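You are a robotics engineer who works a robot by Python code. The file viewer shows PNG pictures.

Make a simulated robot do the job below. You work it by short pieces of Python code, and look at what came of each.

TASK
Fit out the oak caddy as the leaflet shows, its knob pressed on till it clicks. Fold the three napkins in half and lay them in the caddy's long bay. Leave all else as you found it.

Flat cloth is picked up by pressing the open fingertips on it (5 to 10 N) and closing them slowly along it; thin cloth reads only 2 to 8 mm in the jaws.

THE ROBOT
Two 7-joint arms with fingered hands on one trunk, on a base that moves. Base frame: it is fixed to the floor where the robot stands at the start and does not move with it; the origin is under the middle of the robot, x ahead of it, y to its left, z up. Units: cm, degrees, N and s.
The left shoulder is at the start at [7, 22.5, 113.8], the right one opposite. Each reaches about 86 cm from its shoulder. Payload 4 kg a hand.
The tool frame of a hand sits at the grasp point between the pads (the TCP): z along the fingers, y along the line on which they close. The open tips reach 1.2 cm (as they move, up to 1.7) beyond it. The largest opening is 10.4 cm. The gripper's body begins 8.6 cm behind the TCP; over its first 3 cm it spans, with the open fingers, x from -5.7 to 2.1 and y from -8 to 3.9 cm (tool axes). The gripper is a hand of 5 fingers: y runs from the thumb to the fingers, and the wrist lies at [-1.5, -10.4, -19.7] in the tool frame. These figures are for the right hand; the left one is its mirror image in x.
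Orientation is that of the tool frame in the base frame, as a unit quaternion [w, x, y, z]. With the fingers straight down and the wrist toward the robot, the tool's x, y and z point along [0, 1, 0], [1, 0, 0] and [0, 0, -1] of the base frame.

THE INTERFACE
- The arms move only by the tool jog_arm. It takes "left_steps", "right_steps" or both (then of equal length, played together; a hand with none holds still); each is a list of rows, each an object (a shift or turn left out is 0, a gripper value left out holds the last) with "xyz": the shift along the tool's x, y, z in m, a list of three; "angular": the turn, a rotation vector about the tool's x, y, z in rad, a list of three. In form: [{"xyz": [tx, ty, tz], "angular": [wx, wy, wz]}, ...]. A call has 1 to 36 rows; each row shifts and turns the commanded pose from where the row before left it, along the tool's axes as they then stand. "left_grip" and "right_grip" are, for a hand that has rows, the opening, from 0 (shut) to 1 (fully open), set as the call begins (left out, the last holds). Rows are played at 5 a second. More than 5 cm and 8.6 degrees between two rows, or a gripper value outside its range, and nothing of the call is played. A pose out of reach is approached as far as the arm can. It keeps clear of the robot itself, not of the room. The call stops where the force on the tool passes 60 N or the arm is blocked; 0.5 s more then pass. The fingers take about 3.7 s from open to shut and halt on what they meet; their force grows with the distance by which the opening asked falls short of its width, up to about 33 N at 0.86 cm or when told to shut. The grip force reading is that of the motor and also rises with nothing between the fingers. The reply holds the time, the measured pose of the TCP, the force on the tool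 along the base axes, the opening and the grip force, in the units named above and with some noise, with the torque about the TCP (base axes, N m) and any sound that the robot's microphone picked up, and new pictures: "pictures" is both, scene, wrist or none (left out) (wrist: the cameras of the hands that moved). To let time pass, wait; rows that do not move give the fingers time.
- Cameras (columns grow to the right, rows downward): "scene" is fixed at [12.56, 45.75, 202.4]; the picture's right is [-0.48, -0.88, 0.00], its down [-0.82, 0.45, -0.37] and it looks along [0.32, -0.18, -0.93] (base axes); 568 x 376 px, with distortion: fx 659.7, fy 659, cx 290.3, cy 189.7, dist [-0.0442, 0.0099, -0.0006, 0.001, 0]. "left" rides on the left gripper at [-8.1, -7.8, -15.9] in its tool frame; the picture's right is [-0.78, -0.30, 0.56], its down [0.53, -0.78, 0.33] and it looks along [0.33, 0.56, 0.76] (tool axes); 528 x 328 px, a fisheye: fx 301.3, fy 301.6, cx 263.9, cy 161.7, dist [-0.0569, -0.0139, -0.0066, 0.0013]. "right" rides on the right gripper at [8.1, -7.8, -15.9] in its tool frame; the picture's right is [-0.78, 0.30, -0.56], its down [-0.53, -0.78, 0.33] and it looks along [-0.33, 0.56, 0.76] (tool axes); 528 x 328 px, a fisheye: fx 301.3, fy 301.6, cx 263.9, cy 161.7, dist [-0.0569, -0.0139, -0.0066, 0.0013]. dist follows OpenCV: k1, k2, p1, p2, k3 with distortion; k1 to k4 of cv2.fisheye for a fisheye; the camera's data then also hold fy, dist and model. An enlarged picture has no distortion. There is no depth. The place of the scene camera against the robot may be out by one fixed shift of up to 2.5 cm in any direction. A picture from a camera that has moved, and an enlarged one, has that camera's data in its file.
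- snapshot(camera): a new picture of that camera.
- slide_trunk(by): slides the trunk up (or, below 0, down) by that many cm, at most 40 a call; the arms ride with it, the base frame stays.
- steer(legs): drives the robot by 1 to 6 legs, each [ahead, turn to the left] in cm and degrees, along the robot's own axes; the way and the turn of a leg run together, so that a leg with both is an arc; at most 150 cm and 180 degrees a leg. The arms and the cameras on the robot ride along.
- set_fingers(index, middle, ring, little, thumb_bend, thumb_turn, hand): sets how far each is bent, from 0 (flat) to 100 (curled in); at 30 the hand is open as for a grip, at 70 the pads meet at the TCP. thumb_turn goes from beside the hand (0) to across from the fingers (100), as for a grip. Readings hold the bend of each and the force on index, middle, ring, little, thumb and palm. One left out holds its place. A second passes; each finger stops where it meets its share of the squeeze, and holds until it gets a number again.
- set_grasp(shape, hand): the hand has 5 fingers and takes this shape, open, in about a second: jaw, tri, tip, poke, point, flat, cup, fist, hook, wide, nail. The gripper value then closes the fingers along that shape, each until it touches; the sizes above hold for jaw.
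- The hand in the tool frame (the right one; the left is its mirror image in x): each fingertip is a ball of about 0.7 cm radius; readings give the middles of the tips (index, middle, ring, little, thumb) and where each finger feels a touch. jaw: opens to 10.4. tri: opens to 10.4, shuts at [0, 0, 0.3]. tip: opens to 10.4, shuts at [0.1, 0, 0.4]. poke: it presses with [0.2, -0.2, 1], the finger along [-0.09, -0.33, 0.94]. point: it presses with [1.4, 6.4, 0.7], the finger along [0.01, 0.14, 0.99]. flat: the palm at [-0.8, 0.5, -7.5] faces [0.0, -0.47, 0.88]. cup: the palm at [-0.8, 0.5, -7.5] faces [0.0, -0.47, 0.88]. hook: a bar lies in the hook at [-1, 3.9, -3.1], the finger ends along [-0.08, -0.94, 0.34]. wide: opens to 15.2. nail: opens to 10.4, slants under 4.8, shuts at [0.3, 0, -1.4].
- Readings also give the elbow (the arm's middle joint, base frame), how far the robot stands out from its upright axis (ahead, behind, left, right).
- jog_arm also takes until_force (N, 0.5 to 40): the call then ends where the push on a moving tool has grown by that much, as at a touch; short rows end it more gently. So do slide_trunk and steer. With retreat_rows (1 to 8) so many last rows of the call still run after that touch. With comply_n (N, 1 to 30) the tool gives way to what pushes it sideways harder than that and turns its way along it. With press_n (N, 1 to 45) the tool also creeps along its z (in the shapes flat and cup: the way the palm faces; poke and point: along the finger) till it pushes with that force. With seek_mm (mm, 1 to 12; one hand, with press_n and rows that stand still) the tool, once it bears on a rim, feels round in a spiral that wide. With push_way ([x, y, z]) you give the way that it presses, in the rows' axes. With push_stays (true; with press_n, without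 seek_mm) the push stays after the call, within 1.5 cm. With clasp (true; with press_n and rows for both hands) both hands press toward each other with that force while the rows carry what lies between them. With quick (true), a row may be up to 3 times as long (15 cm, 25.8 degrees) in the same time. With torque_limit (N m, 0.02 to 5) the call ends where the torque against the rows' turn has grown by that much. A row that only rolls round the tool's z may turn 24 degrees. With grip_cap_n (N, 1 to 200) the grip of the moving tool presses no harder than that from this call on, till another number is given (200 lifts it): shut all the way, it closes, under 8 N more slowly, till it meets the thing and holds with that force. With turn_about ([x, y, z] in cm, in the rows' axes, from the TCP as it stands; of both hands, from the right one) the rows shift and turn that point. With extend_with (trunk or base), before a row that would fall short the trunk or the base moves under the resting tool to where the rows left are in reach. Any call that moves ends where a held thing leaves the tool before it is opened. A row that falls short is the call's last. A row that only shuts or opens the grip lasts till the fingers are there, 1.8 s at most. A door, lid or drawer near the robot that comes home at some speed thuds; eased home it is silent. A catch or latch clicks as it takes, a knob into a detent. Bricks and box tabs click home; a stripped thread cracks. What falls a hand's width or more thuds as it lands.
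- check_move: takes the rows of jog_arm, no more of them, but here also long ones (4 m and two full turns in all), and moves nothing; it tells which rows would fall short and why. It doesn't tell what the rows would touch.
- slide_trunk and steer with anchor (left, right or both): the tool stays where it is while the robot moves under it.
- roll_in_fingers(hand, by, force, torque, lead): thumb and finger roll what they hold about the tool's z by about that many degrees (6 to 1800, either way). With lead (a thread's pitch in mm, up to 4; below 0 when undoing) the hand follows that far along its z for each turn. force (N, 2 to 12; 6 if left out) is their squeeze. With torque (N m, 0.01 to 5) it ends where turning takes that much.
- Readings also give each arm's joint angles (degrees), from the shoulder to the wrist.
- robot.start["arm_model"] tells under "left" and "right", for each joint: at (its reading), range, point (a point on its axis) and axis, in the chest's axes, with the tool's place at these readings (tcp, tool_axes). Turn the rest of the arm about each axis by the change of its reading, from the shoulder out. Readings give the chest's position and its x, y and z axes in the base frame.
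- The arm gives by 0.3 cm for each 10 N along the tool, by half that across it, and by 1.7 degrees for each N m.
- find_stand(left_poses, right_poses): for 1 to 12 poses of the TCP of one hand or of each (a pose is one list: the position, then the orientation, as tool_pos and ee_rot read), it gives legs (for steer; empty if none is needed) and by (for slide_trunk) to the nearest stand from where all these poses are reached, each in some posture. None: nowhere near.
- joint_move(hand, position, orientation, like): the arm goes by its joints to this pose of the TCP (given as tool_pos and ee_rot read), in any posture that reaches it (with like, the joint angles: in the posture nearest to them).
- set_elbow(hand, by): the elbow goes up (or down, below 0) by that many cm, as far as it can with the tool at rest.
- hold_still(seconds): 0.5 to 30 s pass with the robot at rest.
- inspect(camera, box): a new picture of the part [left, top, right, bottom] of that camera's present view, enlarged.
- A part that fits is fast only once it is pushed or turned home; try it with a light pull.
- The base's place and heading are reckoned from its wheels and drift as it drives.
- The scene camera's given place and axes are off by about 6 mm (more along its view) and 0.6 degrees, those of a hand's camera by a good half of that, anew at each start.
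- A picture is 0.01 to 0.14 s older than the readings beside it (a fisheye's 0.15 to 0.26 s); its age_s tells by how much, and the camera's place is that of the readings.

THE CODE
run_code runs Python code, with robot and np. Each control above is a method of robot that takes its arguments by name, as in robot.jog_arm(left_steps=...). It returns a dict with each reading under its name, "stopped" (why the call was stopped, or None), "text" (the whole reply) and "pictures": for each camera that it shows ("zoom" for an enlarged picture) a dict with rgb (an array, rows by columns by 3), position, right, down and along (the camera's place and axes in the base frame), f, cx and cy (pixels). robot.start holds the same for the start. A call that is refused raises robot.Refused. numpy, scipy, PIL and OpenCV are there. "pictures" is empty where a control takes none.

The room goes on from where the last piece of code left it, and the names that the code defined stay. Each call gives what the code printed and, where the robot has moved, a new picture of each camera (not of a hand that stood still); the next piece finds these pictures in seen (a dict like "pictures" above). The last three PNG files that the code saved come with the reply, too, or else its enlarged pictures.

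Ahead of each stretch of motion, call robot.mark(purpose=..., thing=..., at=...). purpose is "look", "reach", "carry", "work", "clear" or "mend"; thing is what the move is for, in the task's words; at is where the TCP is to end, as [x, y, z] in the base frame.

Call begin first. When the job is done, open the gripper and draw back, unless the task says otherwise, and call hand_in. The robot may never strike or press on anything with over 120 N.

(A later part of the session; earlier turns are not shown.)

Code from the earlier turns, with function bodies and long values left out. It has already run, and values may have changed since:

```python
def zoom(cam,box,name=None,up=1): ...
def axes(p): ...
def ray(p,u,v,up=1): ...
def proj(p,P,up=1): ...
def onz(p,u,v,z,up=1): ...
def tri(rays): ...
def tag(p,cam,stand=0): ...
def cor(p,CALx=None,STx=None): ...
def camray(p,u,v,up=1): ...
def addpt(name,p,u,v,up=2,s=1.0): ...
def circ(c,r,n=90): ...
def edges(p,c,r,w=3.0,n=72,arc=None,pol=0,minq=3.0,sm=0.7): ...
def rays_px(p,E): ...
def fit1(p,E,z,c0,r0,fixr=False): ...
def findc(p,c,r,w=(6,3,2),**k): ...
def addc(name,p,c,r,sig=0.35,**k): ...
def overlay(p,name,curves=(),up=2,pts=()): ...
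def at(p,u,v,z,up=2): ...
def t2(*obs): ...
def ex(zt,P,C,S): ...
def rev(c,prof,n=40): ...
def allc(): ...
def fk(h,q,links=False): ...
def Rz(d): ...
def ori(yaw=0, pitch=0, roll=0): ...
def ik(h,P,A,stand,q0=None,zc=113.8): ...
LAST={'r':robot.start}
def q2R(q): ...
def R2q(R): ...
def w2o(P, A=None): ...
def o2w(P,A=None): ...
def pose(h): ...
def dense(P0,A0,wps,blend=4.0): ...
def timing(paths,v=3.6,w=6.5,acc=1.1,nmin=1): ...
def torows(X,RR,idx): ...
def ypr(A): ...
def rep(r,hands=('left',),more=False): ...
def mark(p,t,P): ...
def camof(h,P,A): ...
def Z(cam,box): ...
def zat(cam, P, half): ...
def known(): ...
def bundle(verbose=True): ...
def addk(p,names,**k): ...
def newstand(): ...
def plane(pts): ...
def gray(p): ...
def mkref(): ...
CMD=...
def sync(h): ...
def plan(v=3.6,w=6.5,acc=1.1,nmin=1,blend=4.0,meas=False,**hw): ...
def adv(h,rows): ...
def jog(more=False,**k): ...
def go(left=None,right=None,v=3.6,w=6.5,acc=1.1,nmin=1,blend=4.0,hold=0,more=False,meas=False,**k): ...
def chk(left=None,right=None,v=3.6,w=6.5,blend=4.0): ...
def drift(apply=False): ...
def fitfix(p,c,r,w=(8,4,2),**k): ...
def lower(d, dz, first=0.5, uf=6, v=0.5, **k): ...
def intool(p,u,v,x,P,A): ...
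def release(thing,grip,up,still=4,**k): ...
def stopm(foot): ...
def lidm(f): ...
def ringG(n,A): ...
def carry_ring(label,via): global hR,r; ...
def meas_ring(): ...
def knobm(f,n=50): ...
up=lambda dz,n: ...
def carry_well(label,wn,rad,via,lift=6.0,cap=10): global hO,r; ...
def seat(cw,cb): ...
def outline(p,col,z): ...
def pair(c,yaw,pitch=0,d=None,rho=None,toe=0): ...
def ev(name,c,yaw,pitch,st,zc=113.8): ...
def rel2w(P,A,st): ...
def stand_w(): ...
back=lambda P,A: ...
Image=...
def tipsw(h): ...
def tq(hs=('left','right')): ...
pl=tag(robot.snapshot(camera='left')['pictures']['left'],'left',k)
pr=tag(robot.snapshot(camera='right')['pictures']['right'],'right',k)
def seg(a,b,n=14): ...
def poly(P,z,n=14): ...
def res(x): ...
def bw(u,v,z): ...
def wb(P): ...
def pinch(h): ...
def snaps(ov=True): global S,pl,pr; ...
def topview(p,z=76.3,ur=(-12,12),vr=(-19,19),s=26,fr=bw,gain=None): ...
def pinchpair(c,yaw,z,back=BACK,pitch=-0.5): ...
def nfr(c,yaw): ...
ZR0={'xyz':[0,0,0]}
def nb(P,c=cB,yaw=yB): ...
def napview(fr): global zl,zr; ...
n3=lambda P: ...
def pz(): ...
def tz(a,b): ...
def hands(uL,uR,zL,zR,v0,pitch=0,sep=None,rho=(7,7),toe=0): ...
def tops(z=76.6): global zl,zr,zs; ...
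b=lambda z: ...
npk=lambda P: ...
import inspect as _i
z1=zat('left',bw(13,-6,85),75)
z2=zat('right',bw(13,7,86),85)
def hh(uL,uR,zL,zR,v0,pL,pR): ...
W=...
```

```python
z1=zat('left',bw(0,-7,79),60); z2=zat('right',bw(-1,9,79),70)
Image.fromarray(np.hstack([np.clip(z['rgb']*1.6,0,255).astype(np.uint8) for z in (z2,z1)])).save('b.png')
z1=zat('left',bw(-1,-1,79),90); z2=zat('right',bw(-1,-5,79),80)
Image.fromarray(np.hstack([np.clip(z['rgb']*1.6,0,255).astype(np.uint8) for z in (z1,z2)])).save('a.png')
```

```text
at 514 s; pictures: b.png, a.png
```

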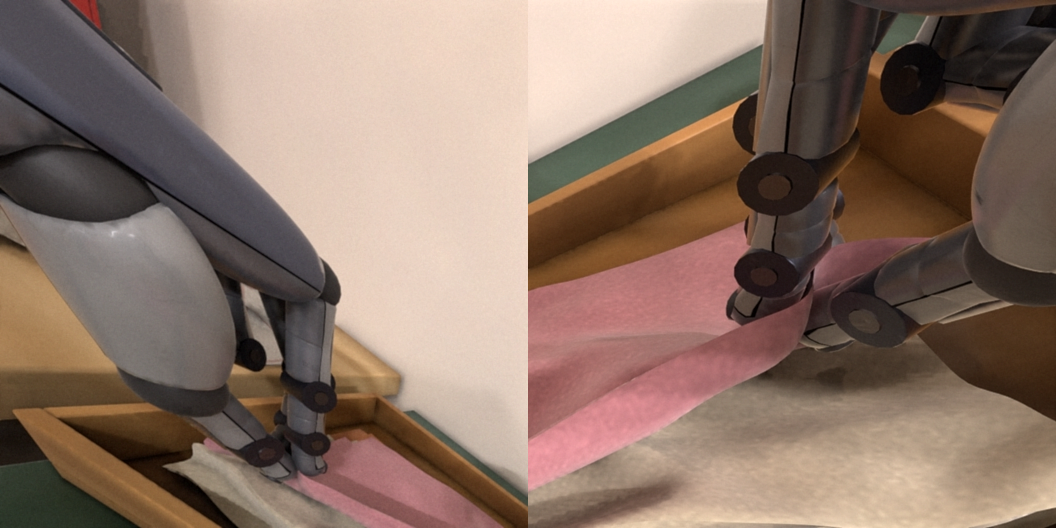

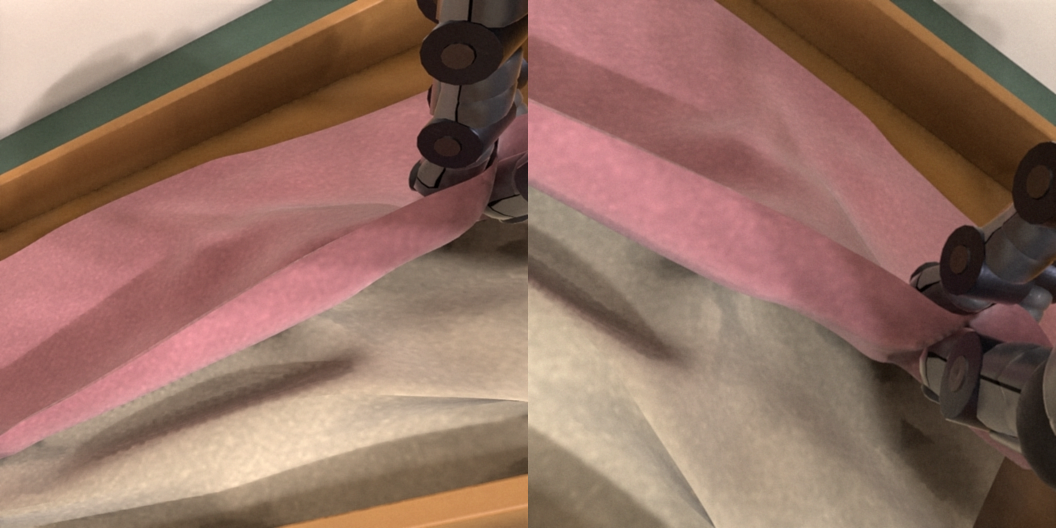

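```python
PL,AL=o2w(*CMD['left']); PR,AR=o2w(*CMD['right'])
eu=bw(1,0,0)-bw(0,0,0); ez=np.array([0,0,1.])
mark('clear','pink napkin',PR-3.6*eu+9*ez)
go(left=[(PL+0.1*ez,AL)],right=[(PR-1.6*eu+0.1*ez,ori(17,15,6.5))],nmin=6,left_grip=0.33,right_grip=0.33)
print([wb(t).round(1) for t in tipsw('right')[[0,1,4]]],[wb(t).round(1) for t in tipsw('left')[[0,1,4]]])
go(left=[(PL+1.2*ez,AL),(PL+9*ez,ori(8,6,-7))],right=[(PR-3.9*eu+0.3*ez,ori(15,11,7)),(PR-3.6*eu+9*ez,ori(6,6,7))],v=2.2,acc=0.5,blend=1.0,hold=2)
tops(77.8)
```

```text
t=515.4 left [60.63 84.42 80.72] [14.8 10.1 -6.5] F [2.5, -1.6, -0.3] open 3.5 ff [0.0, 0.0, 0.0, 0.0, 0.1, 0.1] | stop: None
t=515.4 right [63.94 68.18 80.5 ] [18.7 15.4  6.2] F [0.0, 0.7, 0.1] open 3.57 ff [0.0, 0.0, 0.0, 0.1, 0.0, 0.1] | stop: None
   extra {"left joints allow a turn about the tool's z of": [60.0, -130.0], "right joints allow a turn about the tool's z of": [110.0, -40.0], 'stops so far': 2}
[array([-0.4, -7. , 80.8]), array([-0.1, -8.7, 80.7]), array([-4.9, -8.9, 79.5])] [array([-1.9,  7.6, 80.8]), array([-2.2,  9.2, 80.6]), array([-7. ,  7.6, 80. ])]
t=518.0 left [60.56 84.47 89.65] [ 7.6  6.  -6.9] F [0.9, -0.3, 1.0] open 3.5 ff [0.0, 0.0, 0.0, 0.1, 0.0, 0.1] | stop: None
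t=518.0 right [61.91 68.   89.36] [6.7 6.2 6.7] F [-0.8, 0.8, 1.1] open 3.57 ff [0.0, 0.1, 0.0, 0.0, 0.1, 0.1] | stop: None
   extra {'left_mean force': [1.16, -0.34, 1.06], 'right_mean force': [-0.27, 0.74, 0.39], "left joints allow a turn about the tool's z of": [190.0, -130.0], "right joints allow a turn about the tool's z of": [110.0, -130.0], 'stops so far': 2}
at 518 s; pictures: scene, right, left, a.png, b.png, c.png
```

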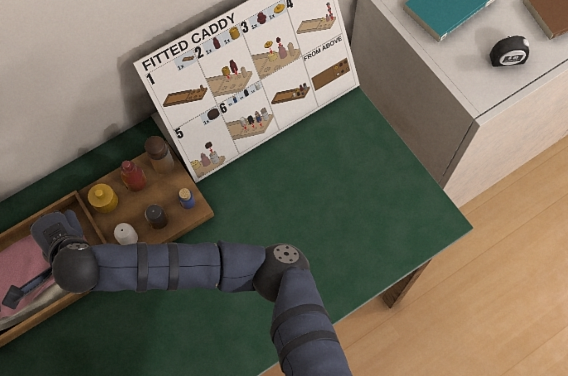

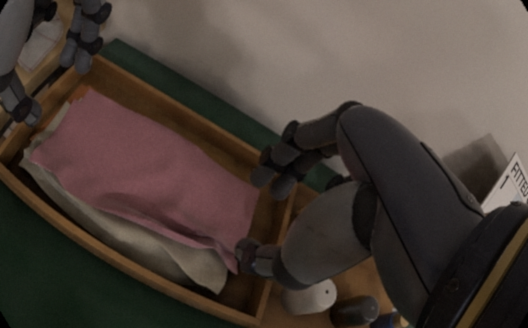

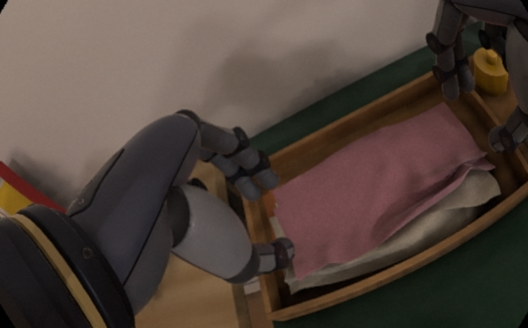

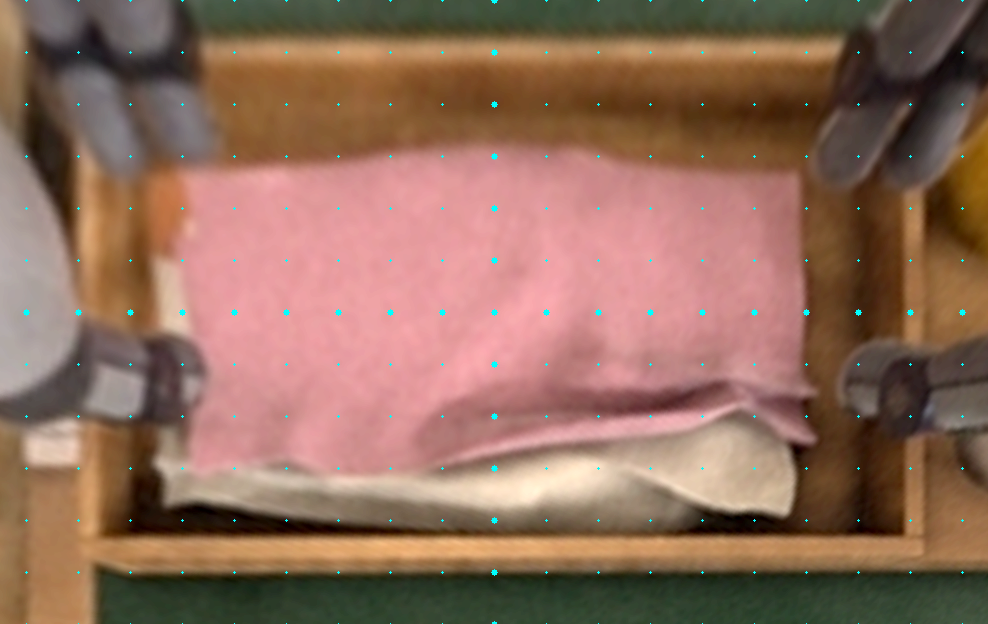

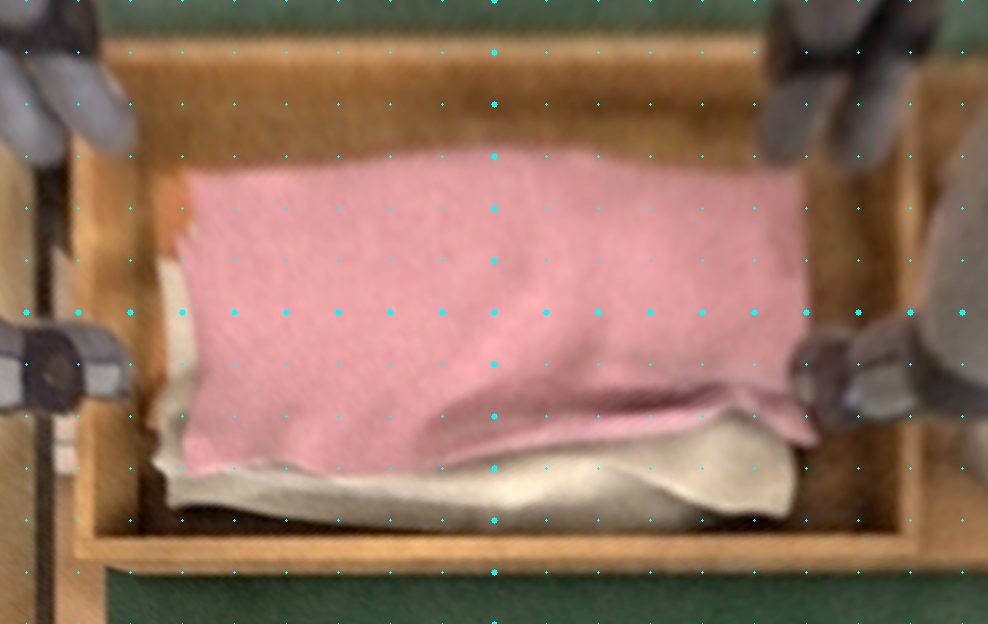

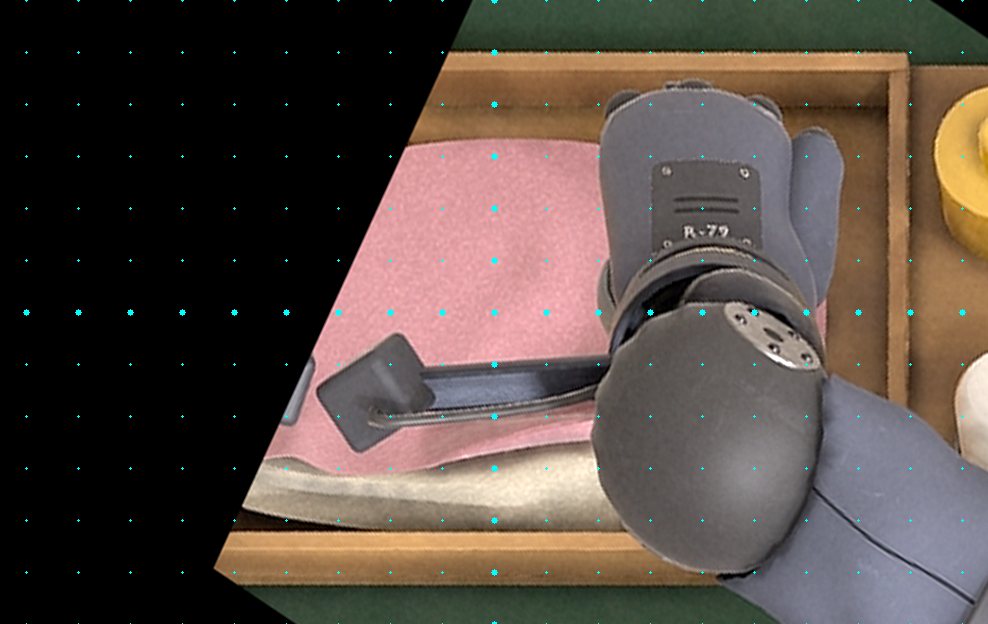

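```python
def bz(z,k=1.6): return np.clip(z['rgb']*k,0,255).astype(np.uint8)
q1=zat('right',bw(3,12,77.3),30); q2=zat('left',bw(3,12,77.3),30)
Image.fromarray(np.hstack([bz(q1),bz(q2)])).save('a.png')
q3=zat('left',bw(1,-11,77.3),45); q4=zat('right',bw(1,-11,77.3),55)
Image.fromarray(np.hstack([bz(q3),bz(q4)])).save('b.png')
q5=zat('left',bw(-4,-3,78),75); q6=zat('right',bw(-4,-3,78),85)
Image.fromarray(np.hstack([bz(q5),bz(q6)])).save('c.png')
```

```text
at 518 s; pictures: a.png, b.png, c.png
```

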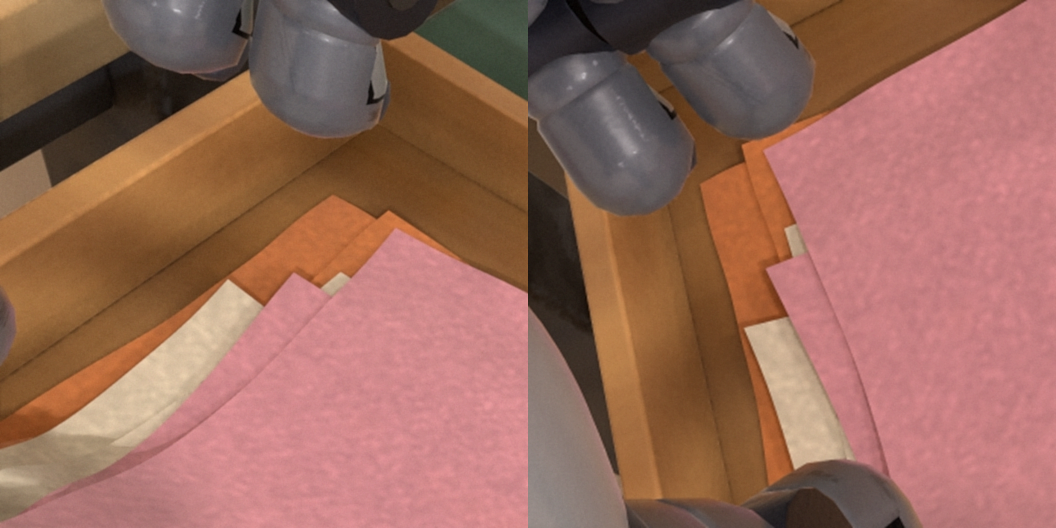

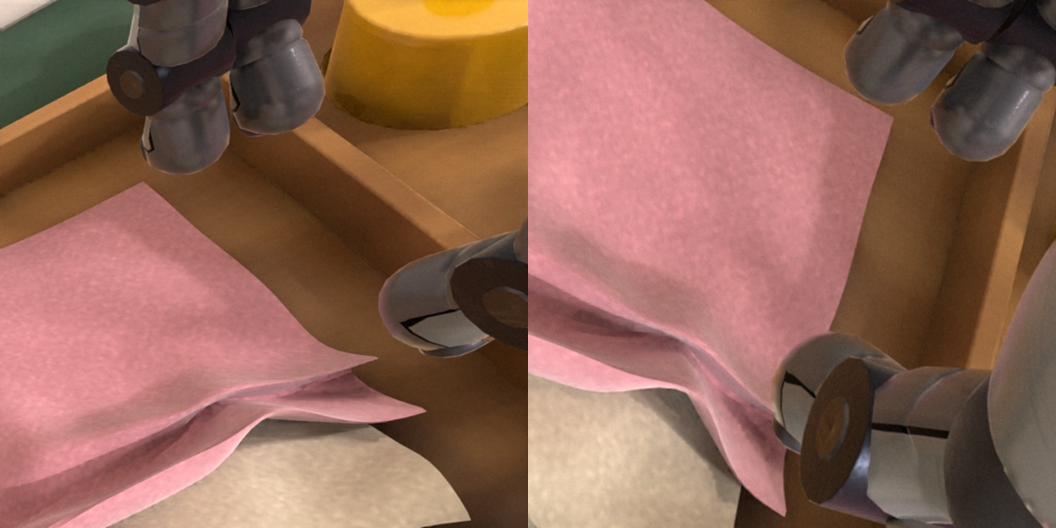

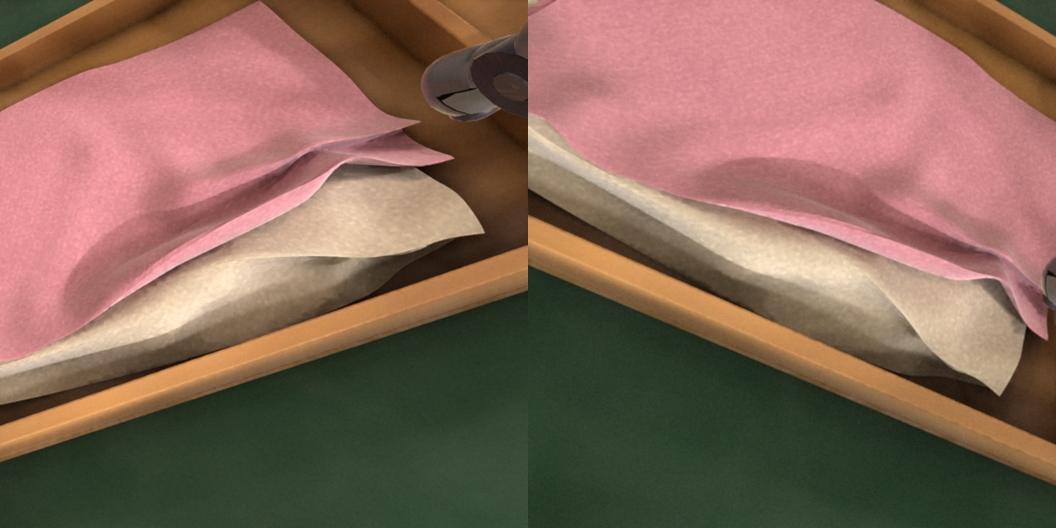

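```python
def T2(a,c):
    o=t2((a[0],a[1]*2,a[2]*2),(c[0],c[1]*2,c[2]*2)); return wb(o[0]),o[1]
for nm,a,c in [('pink top L',(q1,395,229),(q2,237,151)),('pink low L',(q1,297,272),(q2,238,269)),('beige low L',(q1,230,279),(q2,216,327)),('orange low',(q1,334,195),(q2,172,184)),('orange top',(q1,390,210),(q2,215,145)),
  ('pink top R',(q3,143,183),(q4,365,117)),('peak2',(q3,425,411),(q4,257,517)),('ridge',(q5,345,162),(q6,470,278)),('ridge1',(q5,318,146),(q6,465,247)),('beige fold R',(q5,484,233),(q6,473,396))]:
    print(nm,T2(a,c))
```

```text
pink top L (array([ 5.94, 12.28, 76.59]), [0.02, 0.02])
pink low L (array([ 3.8 , 12.95, 76.32]), [0.05, 0.05])
beige low L (array([ 2.86, 13.64, 76.32]), [0.03, 0.03])
orange low (array([ 6.33, 13.99, 75.99]), [0.03, 0.03])
orange top (array([ 6.37, 12.72, 76.51]), [0.04, 0.04])
pink top R (array([  6.54, -12.48,  76.03]), [0.07, 0.07])
peak2 (array([ -4.66, -12.94,  76.56]), [0.01, 0.01])
ridge (array([-4.13, -9.02, 79.16]), [0.05, 0.05])
ridge1 (array([-4.28, -7.66, 81.98]), [0.05, 0.05])
beige fold R (array([ -7.7 , -11.53,  77.15]), [0.03, 0.03])
at 518 s; pictures: none, as the robot has not moved
```

```python
import cv2
print('beige top L',T2((q1,341,271),(q2,258,229)))
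def grid(pic,z,U,V):
    P=bw(0,0,z)[None,None]+U[...,None]*eu+V[...,None]*(bw(0,1,0)-bw(0,0,0))
    uv=proj(cor(pic),P.reshape(-1,3)).reshape(*U.shape,2).astype(np.float32)
    g=cv2.cvtColor(pic['rgb'],cv2.COLOR_RGB2GRAY).astype(np.float32)
    return cv2.remap(g,uv[...,0],uv[...,1],cv2.INTER_LINEAR,borderValue=np.nan)
us=np.arange(9,-9.01,-0.05); vs=np.arange(15,-15.01,-0.05); V,U=np.meshgrid(vs,us)
ZL=[zat('left',bw(u_,v_,77.5),55) for u_ in(3,-4) for v_ in(8,0,-8)]
ZRr=[zat('right',bw(u_,v_,77.5),55) for u_ in(3,-4) for v_ in(8,0,-8)]
zs_=np.arange(75.5,81.1,0.15); best=np.full(U.shape,-1.); H=np.zeros(U.shape)
def hp(a):
    m=np.isfinite(a); a=np.nan_to_num(a,nan=np.nanmean(a)); return (cv2.GaussianBlur(a,(0,0),0.8)-cv2.GaussianBlur(a,(0,0),4))*m
for z in zs_:
    sc=np.full(U.shape,-1.)
    for a_,c_ in zip(ZL,ZRr):
        a=hp(grid(a_,z,U,V)); c=hp(grid(c_,z,U,V)); G=lambda x: cv2.GaussianBlur(x,(0,0),9)
        sc=np.maximum(sc,G(a*c)/np.sqrt((G(a*a)+.05)*(G(c*c)+.05)))
    m=sc>best; best[m]=sc[m]; H[m]=z
for u_ in range(6,-9,-1):
    i=np.argmin(abs(us-u_)); print('%3d'%u_,' '.join(('%5.1f'%H[i,np.argmin(abs(vs-v_))] if best[i,np.argmin(abs(vs-v_))]>0.35 else '    .') for v_ in range(12,-13,-2)))
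Image.fromarray(cv2.applyColorMap((np.clip((H-75.5)/5,0,1)*255*(best>0.35)).astype(np.uint8),cv2.COLORMAP_JET)[...,::-1]).save('a.png')
```

```text
beige top L (array([ 4.2 , 12.26, 76.62]), [0.04, 0.04])
  6  76.6  77.5  77.9  77.6  77.5  77.8  78.2  78.5  79.3  81.1  77.9  76.9  75.7
  5  76.6  77.8  78.1  77.9  78.1  78.4  78.8  79.3  80.2  79.3  78.7  77.9  75.8
  4  76.6  78.7  78.7  76.6  76.6  76.6  76.6  80.2  81.1  80.2  79.3  79.0  75.8
  3  76.6  76.7  76.7  76.6  76.7  76.6  76.6  76.7  76.3  80.9  80.3  76.3  76.0
  2  76.6  76.7  76.6  76.6  76.7  76.4  76.6  76.7  76.4  76.3  76.3  76.4  76.0
  1  76.6  76.7  76.6  76.7  76.7  76.4  76.6  76.6  76.6  76.4  76.4  76.4  76.0
  0  76.7  76.7  76.6  76.6  76.6  76.4  76.6  76.4  76.7  76.6  76.4  76.4  76.4
 -1     .  76.7  76.6  76.6  76.4  76.6  76.4  76.4  76.9  76.9  76.7  76.7     .
 -2     .  76.9  76.7  76.6  76.6  76.6  76.6  76.4  77.5  77.8  78.4  77.2  75.5
 -3     .  77.3  77.0  76.7  76.6  76.7  76.7  77.0  78.2  79.0  79.0  77.9  75.7
 -4     .  77.9  77.6  77.2  77.0  77.0  77.5  78.5  79.7  79.4  79.1  77.8  76.4
 -5  77.8  78.8  78.4  77.6  77.5  77.9  78.7  78.8  79.4  79.7  78.8  77.0  76.9
 -6  75.5  79.4  76.4  78.1  78.1  78.5  78.7  78.7  79.0  77.3  77.5  77.3  77.5
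 -7  77.0  75.5  76.4  78.4  79.4  78.8  77.9  77.8  77.2  77.3  77.2  77.9  77.9
 -8  77.3  77.0  77.3  78.1  78.4  78.7  78.2  78.2  77.5  78.1  77.6  78.1  77.9
at 518 s; pictures: a.png
```

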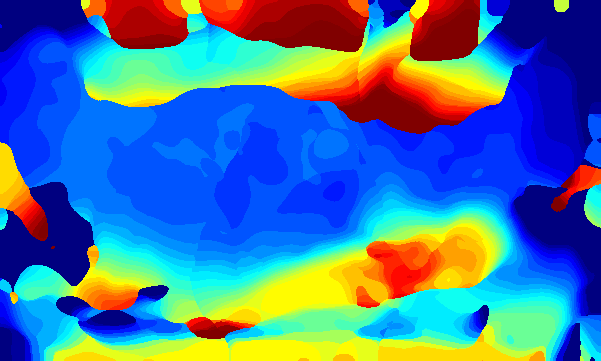

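```python
r=LAST['r']; TH={h:np.array(r[h+'_fingertips'],float)[4] for h in('left','right')}
A_={'left':ori(4.9,1.5,-5),'right':ori(4.9,0.5,5)}
def th(h,u,v,z): return (bw(u,v,z)-A_[h]@TH[h],A_[h])
mark('reach','pink napkin',th('left',-2.0,9.3,77.7)[0])
go(left=[th('left',-2.0,9.3,80.8),th('left',-2.0,9.3,77.75)],right=[th('right',-2.2,-7.6,80.8),th('right',-3.9,-7.6,77.9)],v=2.4,acc=0.6,blend=1.2)
mark('work','pink napkin',th('left',-3.2,9.3,77.3)[0])
jog(left_steps=[ZR0]*5,right_steps=[ZR0]*5,press_n=4)
for h in('left','right'): print(h,[wb(t).round(2) for t in tipsw(h)[[0,1,4]]])
tq(); tops(77.0)
```

```text
t=520.4 left [65.62 86.08 77.99] [ 4.9  1.4 -4.9] F [1.3, 0.2, 2.1] open 3.5 ff [0.1, 0.0, 0.0, 0.1, 0.1, 0.0] | stop: None
t=520.4 right [65.26 69.12 78.02] [4.7 0.7 5. ] F [0.3, 0.8, -0.7] open 3.57 ff [0.0, 0.0, 0.1, 0.0, 0.1, 0.1] | stop: None
   extra {"left joints allow a turn about the tool's z of": [90.0, -100.0], "right joints allow a turn about the tool's z of": [60.0, -90.0], 'stops so far': 2}
t=521.9 left [65.56 85.98 77.8 ] [ 4.9  1.5 -4.8] F [1.1, -0.3, 2.1] open 3.5 ff [0.1, 0.1, 0.1, 0.0, 0.0, 0.0] | stop: None
t=521.9 right [65.3  69.12 77.53] [4.7 0.8 5. ] F [0.1, 0.0, 4.6] open 3.23 ff [0.0, 0.0, 0.0, 0.1, 0.1, 0.0] | stop: None
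   extra {'left_mean force': [0.81, -0.7, 2.04], 'right_mean force': [0.16, 0.15, 1.87], "left joints allow a turn about the tool's z of": [90.0, -100.0], "right joints allow a turn about the tool's z of": [60.0, -80.0], 'stops so far': 2}
left [array([ 3.04,  8.29, 77.5 ]), array([ 2.98,  9.86, 77.38]), array([-2.02,  9.21, 77.47])]
right [array([ 1.26, -6.7 , 77.22]), array([ 1.17, -8.58, 77.04]), array([-3.67, -7.59, 77.16])]
    left torque [0.16, 0.31, -0.03] meanF [0.81, -0.7, 2.04] gripF 0.0
    right torque [-0.2, 0.14, 0.08] meanF [0.16, 0.15, 1.87] gripF 0.0
at 522 s; pictures: scene, right, left, a.png, b.png, c.png
```

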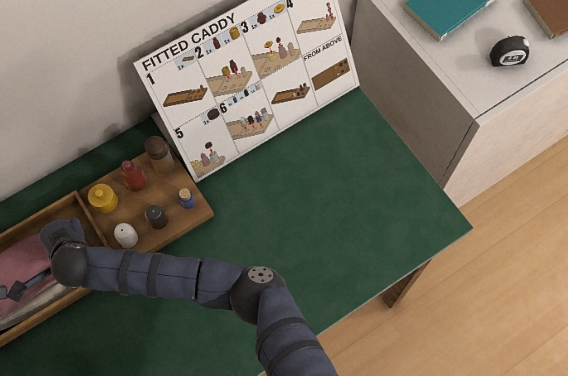

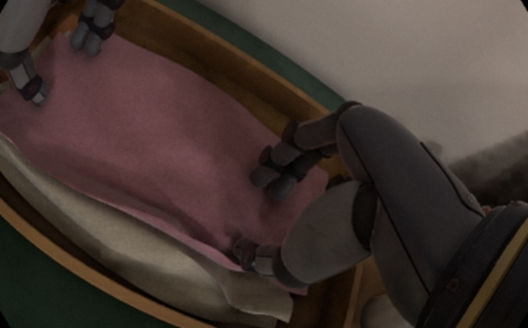

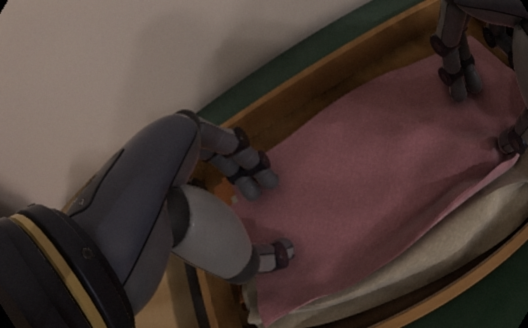

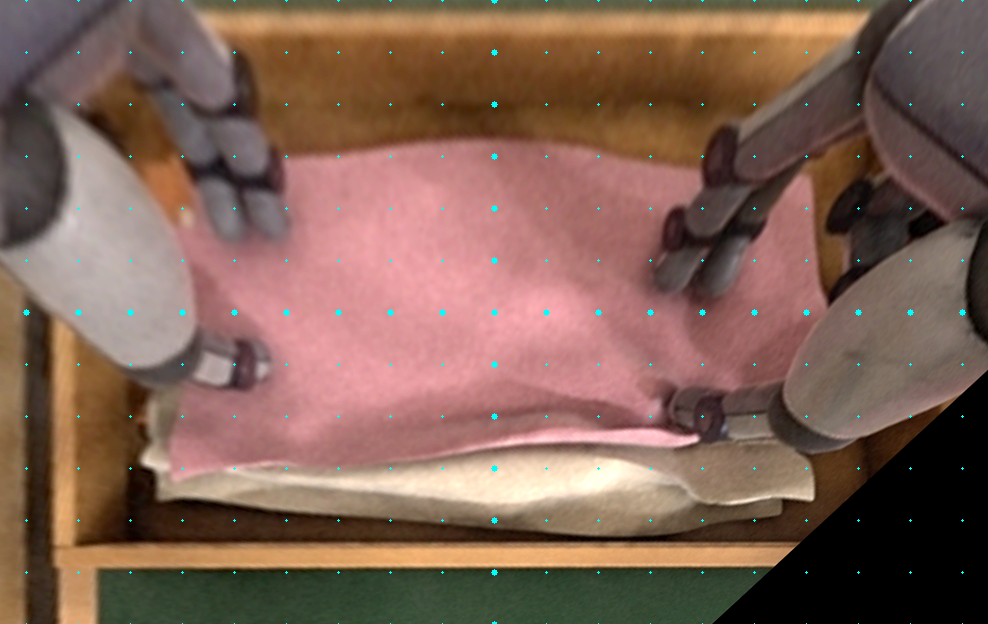

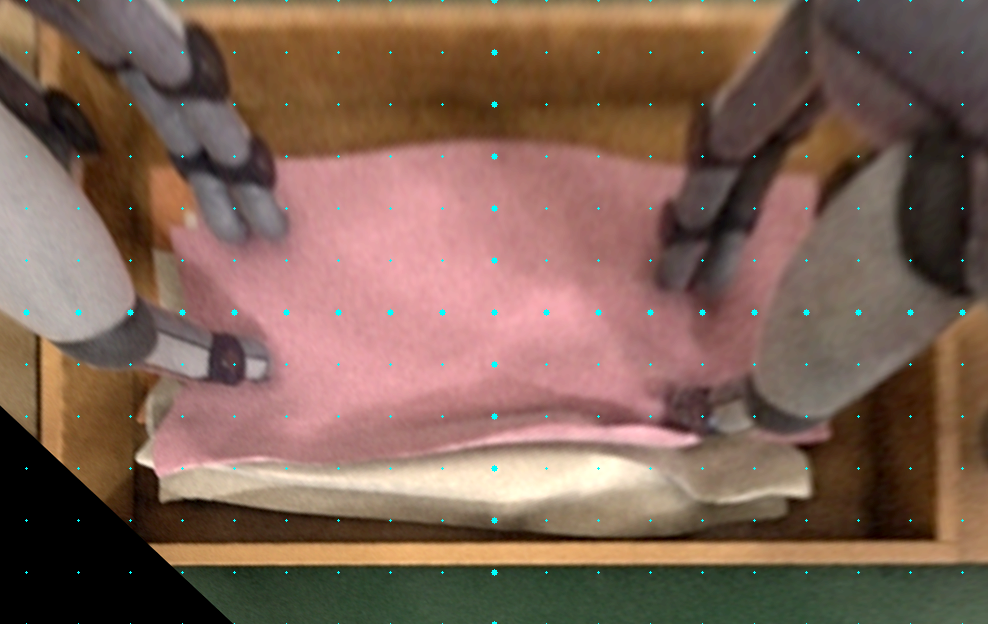

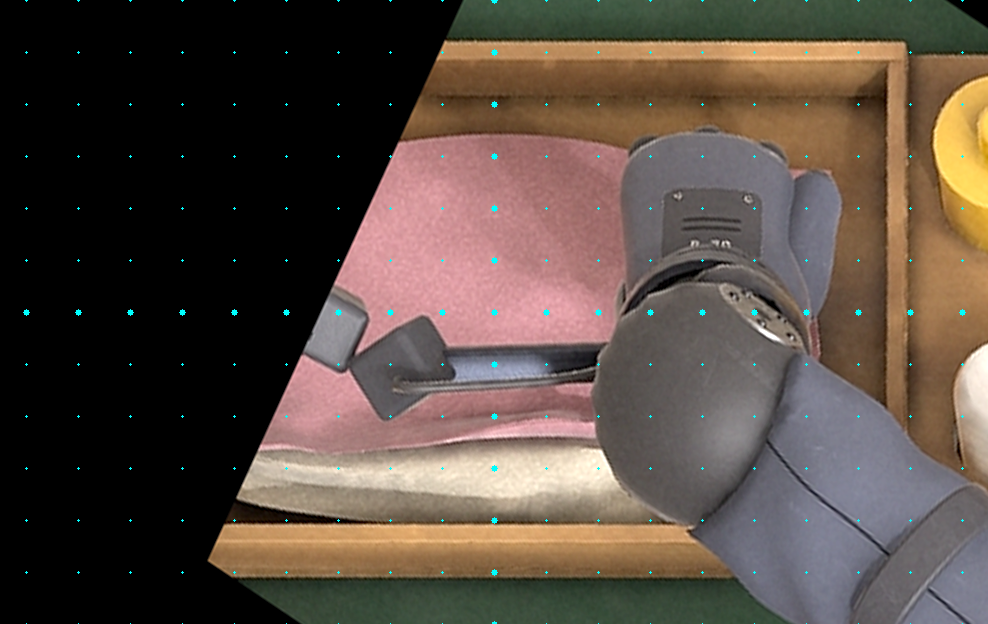

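```python
PL,AL=pose('left'); PR,AR=pose('right')
go(left=[(PL-0.22*ez,AL),(PL-0.25*ez-1.3*eu,AL)],right=[(PR-0.1*eu,AR),(PR-0.7*eu,AR)],v=0.35,acc=0.3,blend=0.1,nmin=5,press_n=4.5)
for h in('left','right'): print(h,[wb(t).round(2) for t in tipsw(h)[[0,1,4]]])
PL,AL=pose('left'); PR,AR=pose('right')
mark('clear','pink napkin',PL+11*ez)
go(left=[(PL+2*ez,AL),(PL+11*ez-2.5*eu,AL)],right=[(PR+2*ez,AR),(PR+11*ez-2.5*eu,AR)],v=2.8,acc=0.7,blend=1.5,hold=1)
tops(76.8)
```

```text
t=523.6 left [64.33 85.85 77.48] [ 4.8  1.5 -4.8] F [3.2, -1.2, 4.2] open 3.57 ff [0.0, 0.1, 0.0, 0.0, 0.0, 0.0] | stop: None
t=523.6 right [64.6  69.14 77.53] [4.9 1.1 5.1] F [0.7, 0.6, 3.8] open 3.37 ff [0.1, 0.0, 0.0, 0.1, 0.1, 0.0] | stop: None
   extra {"left joints allow a turn about the tool's z of": [90.0, -100.0], "right joints allow a turn about the tool's z of": [60.0, -90.0], 'stops so far': 2}
left [array([ 1.8 ,  8.26, 77.18]), array([ 1.6 , 10.02, 77.11]), array([-3.1 ,  9.09, 77.12])]
right [array([ 0.56, -6.62, 77.23]), array([ 0.53, -8.38, 77.1 ]), array([-4.37, -7.52, 77.15])]
t=525.9 left [61.81 85.73 88.28] [ 4.9  1.4 -4.9] F [1.4, -1.7, 0.7] open 3.43 ff [0.0, 0.0, 0.0, 0.1, 0.0, 0.0] | stop: None
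t=525.9 right [62.17 68.94 88.27] [4.7 0.7 5. ] F [0.4, 0.3, -0.6] open 3.37 ff [0.1, 0.0, 0.1, 0.0, 0.0, 0.1] | stop: None
   extra {"left joints allow a turn about the tool's z of": [120.0, -130.0], "right joints allow a turn about the tool's z of": [90.0, -110.0], 'stops so far': 2}
at 526 s; pictures: scene, right, left, a.png, b.png, c.png
```

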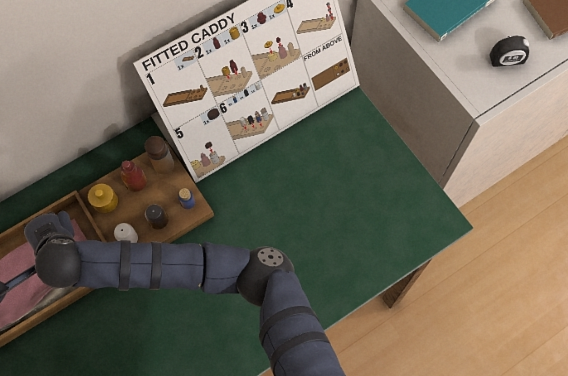

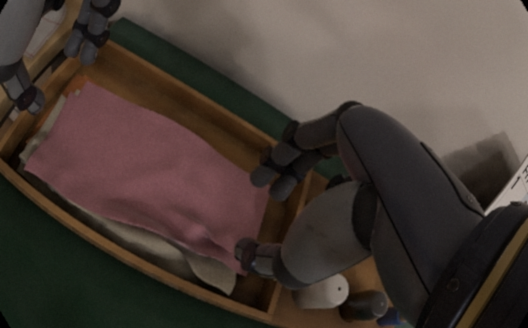

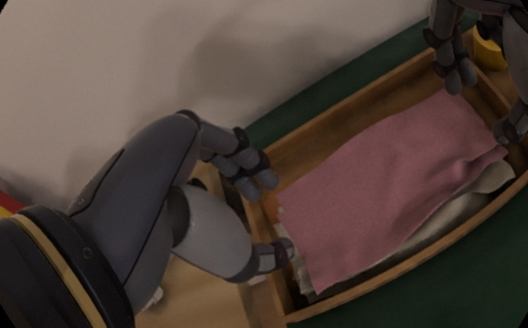

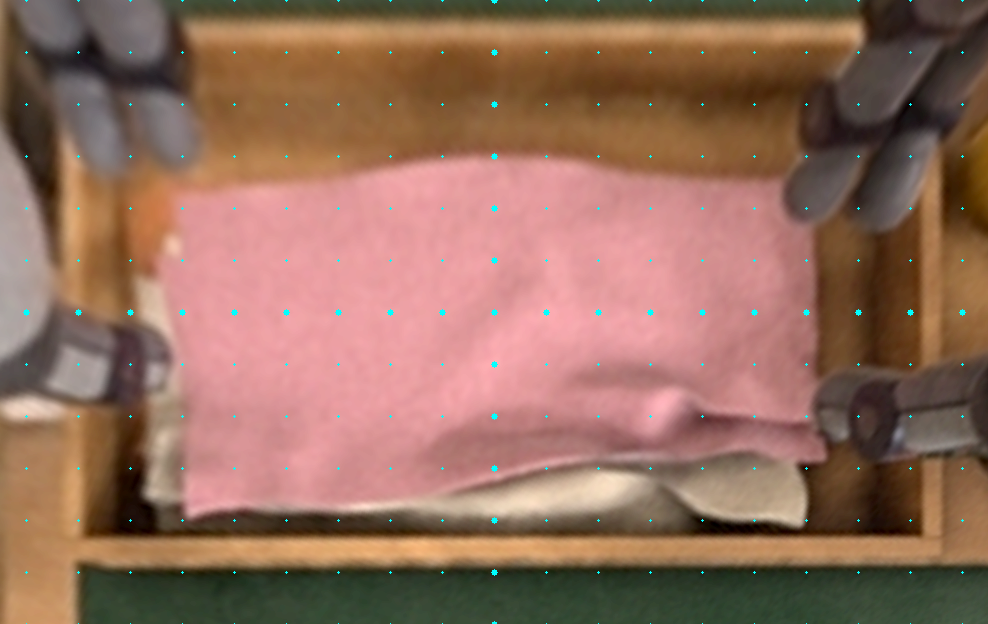

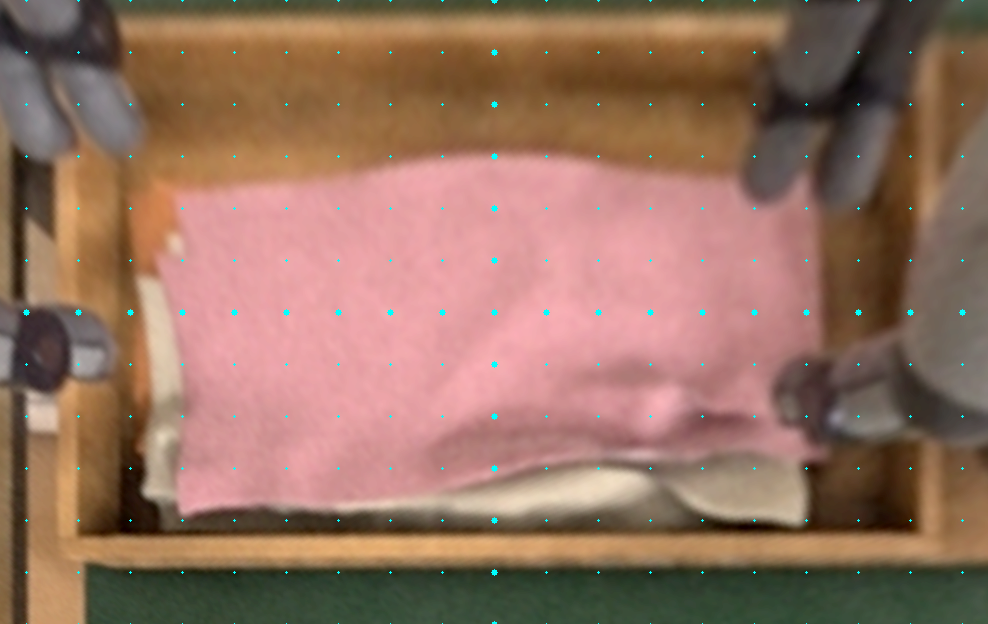

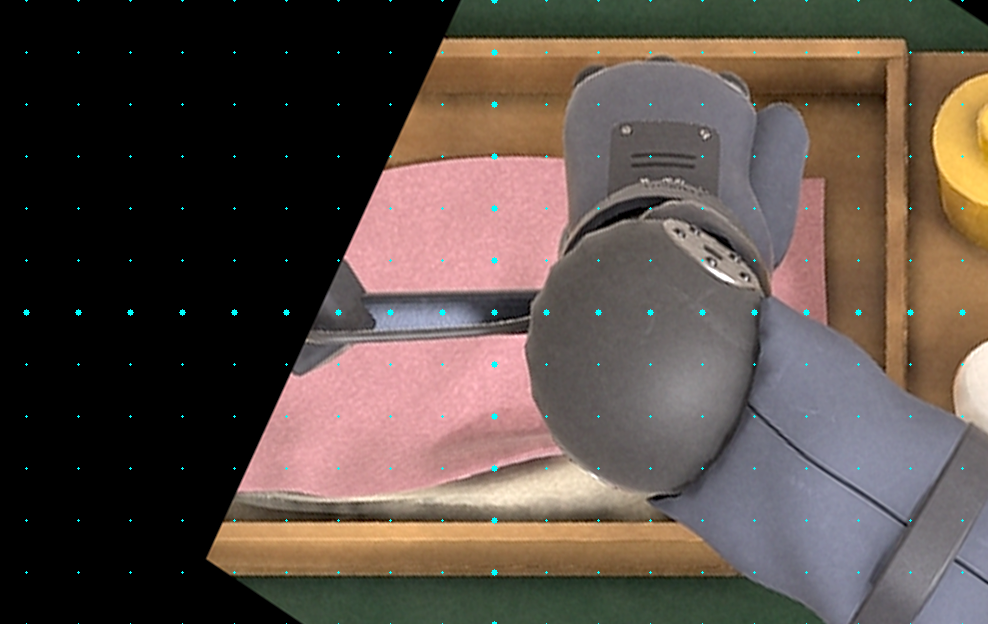

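```python
q1=zat('right',bw(2,12,77.3),30); q2=zat('left',bw(2,12,77.3),30)
Image.fromarray(np.hstack([bz(q1),bz(q2)])).save('a.png')
q3=zat('left',bw(-6,7,78),70); q4=zat('right',bw(-6,7,78),60)
Image.fromarray(np.hstack([bz(q3),bz(q4)])).save('b.png')
q5=zat('left',bw(-3,-6,78),65); q6=zat('right',bw(-3,-6,78),85)
Image.fromarray(np.hstack([bz(q5),bz(q6)])).save('c.png')
```

```text
at 526 s; pictures: a.png, b.png, c.png
```

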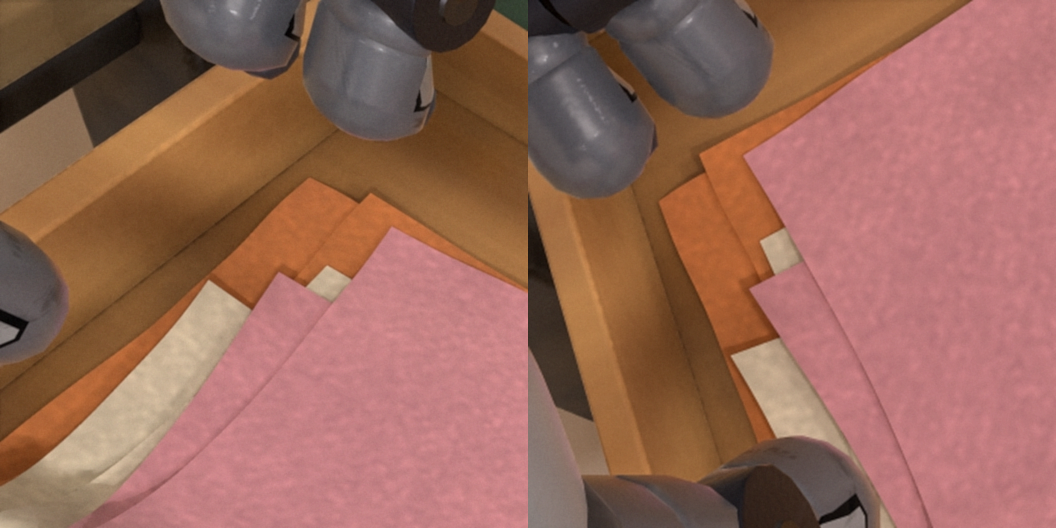

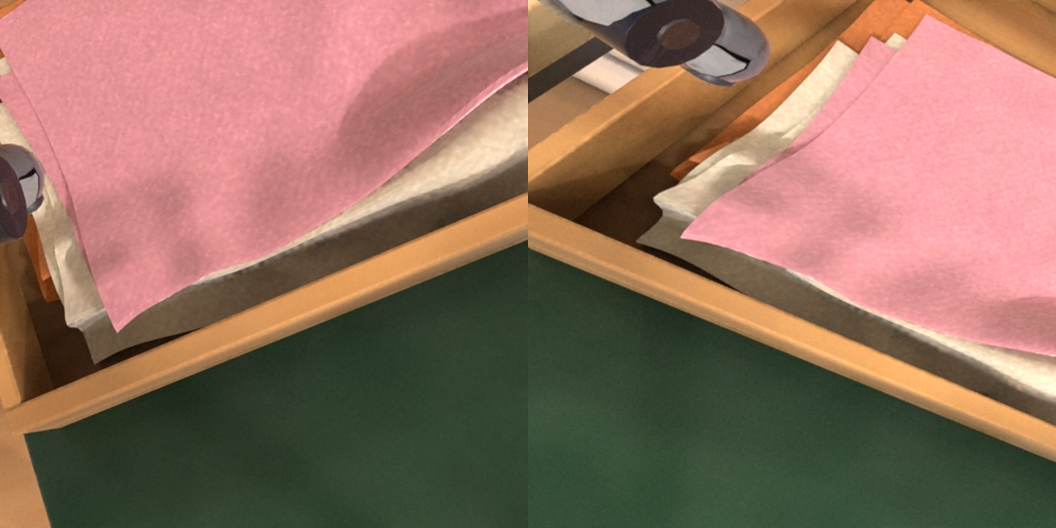

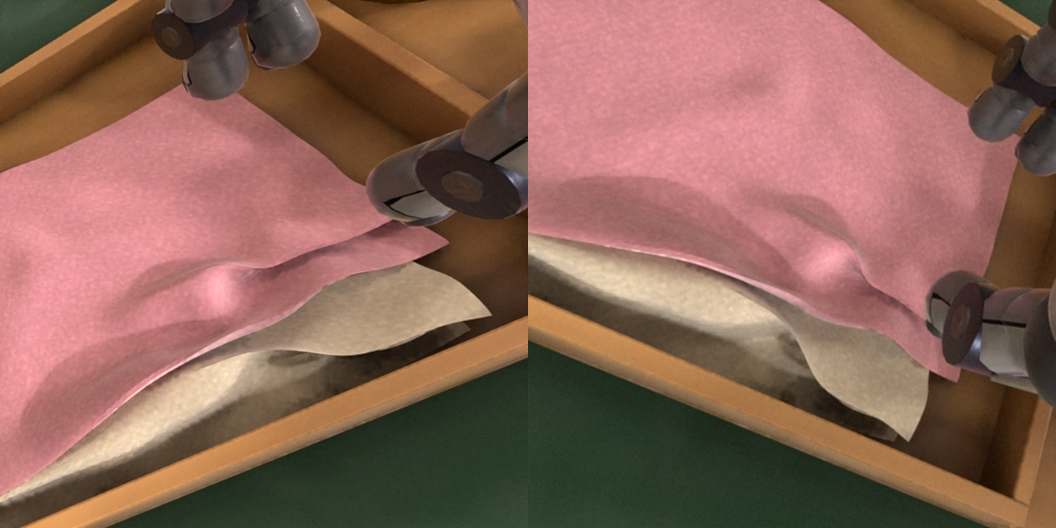

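```python
R_={}
for nm,a,c in [('pink top L',(q1,391,226),(q2,216,155)),('pink low L',(q1,278,272),(q2,222,287)),('beige low L',(q1,209,280),(q2,203,355)),('beige top L',(q1,329,265),(q2,232,241)),('orange low',(q1,309,178),(q2,132,202)),('orange top',(q1,372,193),(q2,171,154)),
  ('pink fold L',(q3,118,332),(q4,152,237)),('beige fold L',(q3,97,365),(q4,108,242)),('pink fold R',(q5,448,243),(q6,429,382)),('beige fold R',(q5,491,316),(q6,382,441))]:
    R_[nm]=T2(a,c)[0]; print(nm,T2(a,c))
for n,a,c in[('pink','pink top L','pink low L'),('beige','beige top L','beige low L'),('orange','orange top','orange low')]: print(n,np.linalg.norm(R_[a]-R_[c]).round(2))
```

```text
pink top L (array([ 4.86, 12.57, 76.15]), [0.06, 0.06])
pink low L (array([ 2.5 , 13.27, 76.21]), [0.04, 0.04])
beige low L (array([ 1.71, 14.12, 75.93]), [0.06, 0.06])
beige top L (array([ 3.46, 12.98, 75.75]), [0.08, 0.08])
orange low (array([ 5.12, 14.56, 75.73]), [0.07, 0.07])
orange top (array([ 5.59, 13.52, 75.75]), [0.08, 0.08])
pink fold L (array([-8.17, 11.08, 78.76]), [0.04, 0.04])
beige fold L (array([-8.47, 12.99, 76.3 ]), [0.06, 0.06])
pink fold R (array([ -5.16, -13.99,  74.37]), [0.07, 0.07])
beige fold R (array([ -8.12, -12.24,  75.93]), [0.08, 0.08])
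pink 2.46
beige 2.1
orange 1.14
at 526 s; pictures: none, as the robot has not moved
```

```python
PL,AL=o2w(*CMD['left']); PR,AR=o2w(*CMD['right'])
L=[(PL+7*ez-4*eu,ori(4,5,-4)),(np.array([42,85,101.]),ori(3.5,15,0))]
Rr=[(PR+7*ez-4*eu,ori(4,5,4)),(np.array([43,50,101.]),ori(3.5,15,0))]
txt=robot.check_move(**plan(3.6,6.5,1.1,1,4.0,left=L,right=Rr))['text']; print(txt.split('\n')[0])
if 'every row is in reach' in txt:
    mark('clear','pink napkin',L[-1][0])
    go(left=L,right=Rr,v=3.2,hold=3,left_grip=1.0,right_grip=1.0)
    z1=Z('scene',[0,110,240,350]); Image.fromarray(z1['rgb']).save('a.png')
    z2=zat('left',bw(0,-10,78),110); z3=zat('right',bw(0,-18,79),110)
    Image.fromarray(np.hstack([bz(z2,1.4),bz(z3,1.4)])).save('b.png')
    z4=Z('scene',[125,0,370,190]); Image.fromarray(z4['rgb']).save('c.png')
```

```text
left hand would fall short: row 12, 13 (row 12: joint 4 at its end (1 is at the shoulder); short by 1.0 cm and 1.0 degrees; the last pose is in reach with the trunk moved by -10.0 cm; with extend_with the robot looks for a place from which the rows are in reach)
at 526 s; pictures: scene
```

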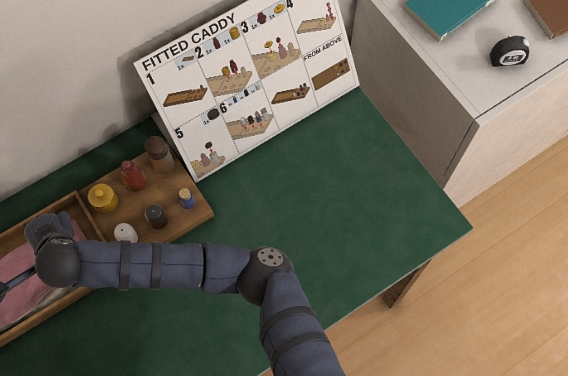

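```python
L=[(PL+7*ez-4*eu,ori(4,5,-4)),(np.array([46,86,100.]),ori(3.5,10,0))]
Rr=[(PR+7*ez-4*eu,ori(4,5,4)),(np.array([46,47,100.]),ori(3.5,10,0))]
txt=robot.check_move(**plan(3.2,6.5,1.1,1,4.0,left=L,right=Rr))['text']; print(txt.split('\n')[0])
if 'every row is in reach' in txt:
    mark('clear','pink napkin',L[-1][0])
    go(left=L,right=Rr,v=3.2,hold=3,left_grip=1.0,right_grip=1.0)
    z1=Z('scene',[0,110,240,350]); Image.fromarray(z1['rgb']).save('a.png')
    z2=zat('left',bw(0,-10,78),110); z3=zat('right',bw(0,-18,79),110)
    Image.fromarray(np.hstack([bz(z2,1.4),bz(z3,1.4)])).save('b.png')
    z4=Z('scene',[125,0,370,190]); Image.fromarray(z4['rgb']).save('c.png')
```

```text
every row is in reach
t=529.4 left [45.99 86.09 99.82] [ 3.5  9.9 -0.1] F [1.8, 0.0, -0.6] open 9.76 ff [0.0, 0.0, 0.0, 0.0, 0.1, 0.1] | stop: None
t=529.4 right [46.08 47.04 99.87] [ 3.4  9.4 -0.1] F [-0.7, 0.4, 1.1] open 9.76 ff [0.0, 0.0, 0.1, 0.1, 0.0, 0.0] | stop: None
   extra {'left_mean force': [1.48, -0.82, -0.63], 'right_mean force': [-0.65, 0.46, 1.13], "left joints allow a turn about the tool's z of": [240.0, -90.0], "right joints allow a turn about the tool's z of": [90.0, -240.0], 'stops so far': 2}
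at 531 s; pictures: scene, right, left, a.png, b.png, c.png
```

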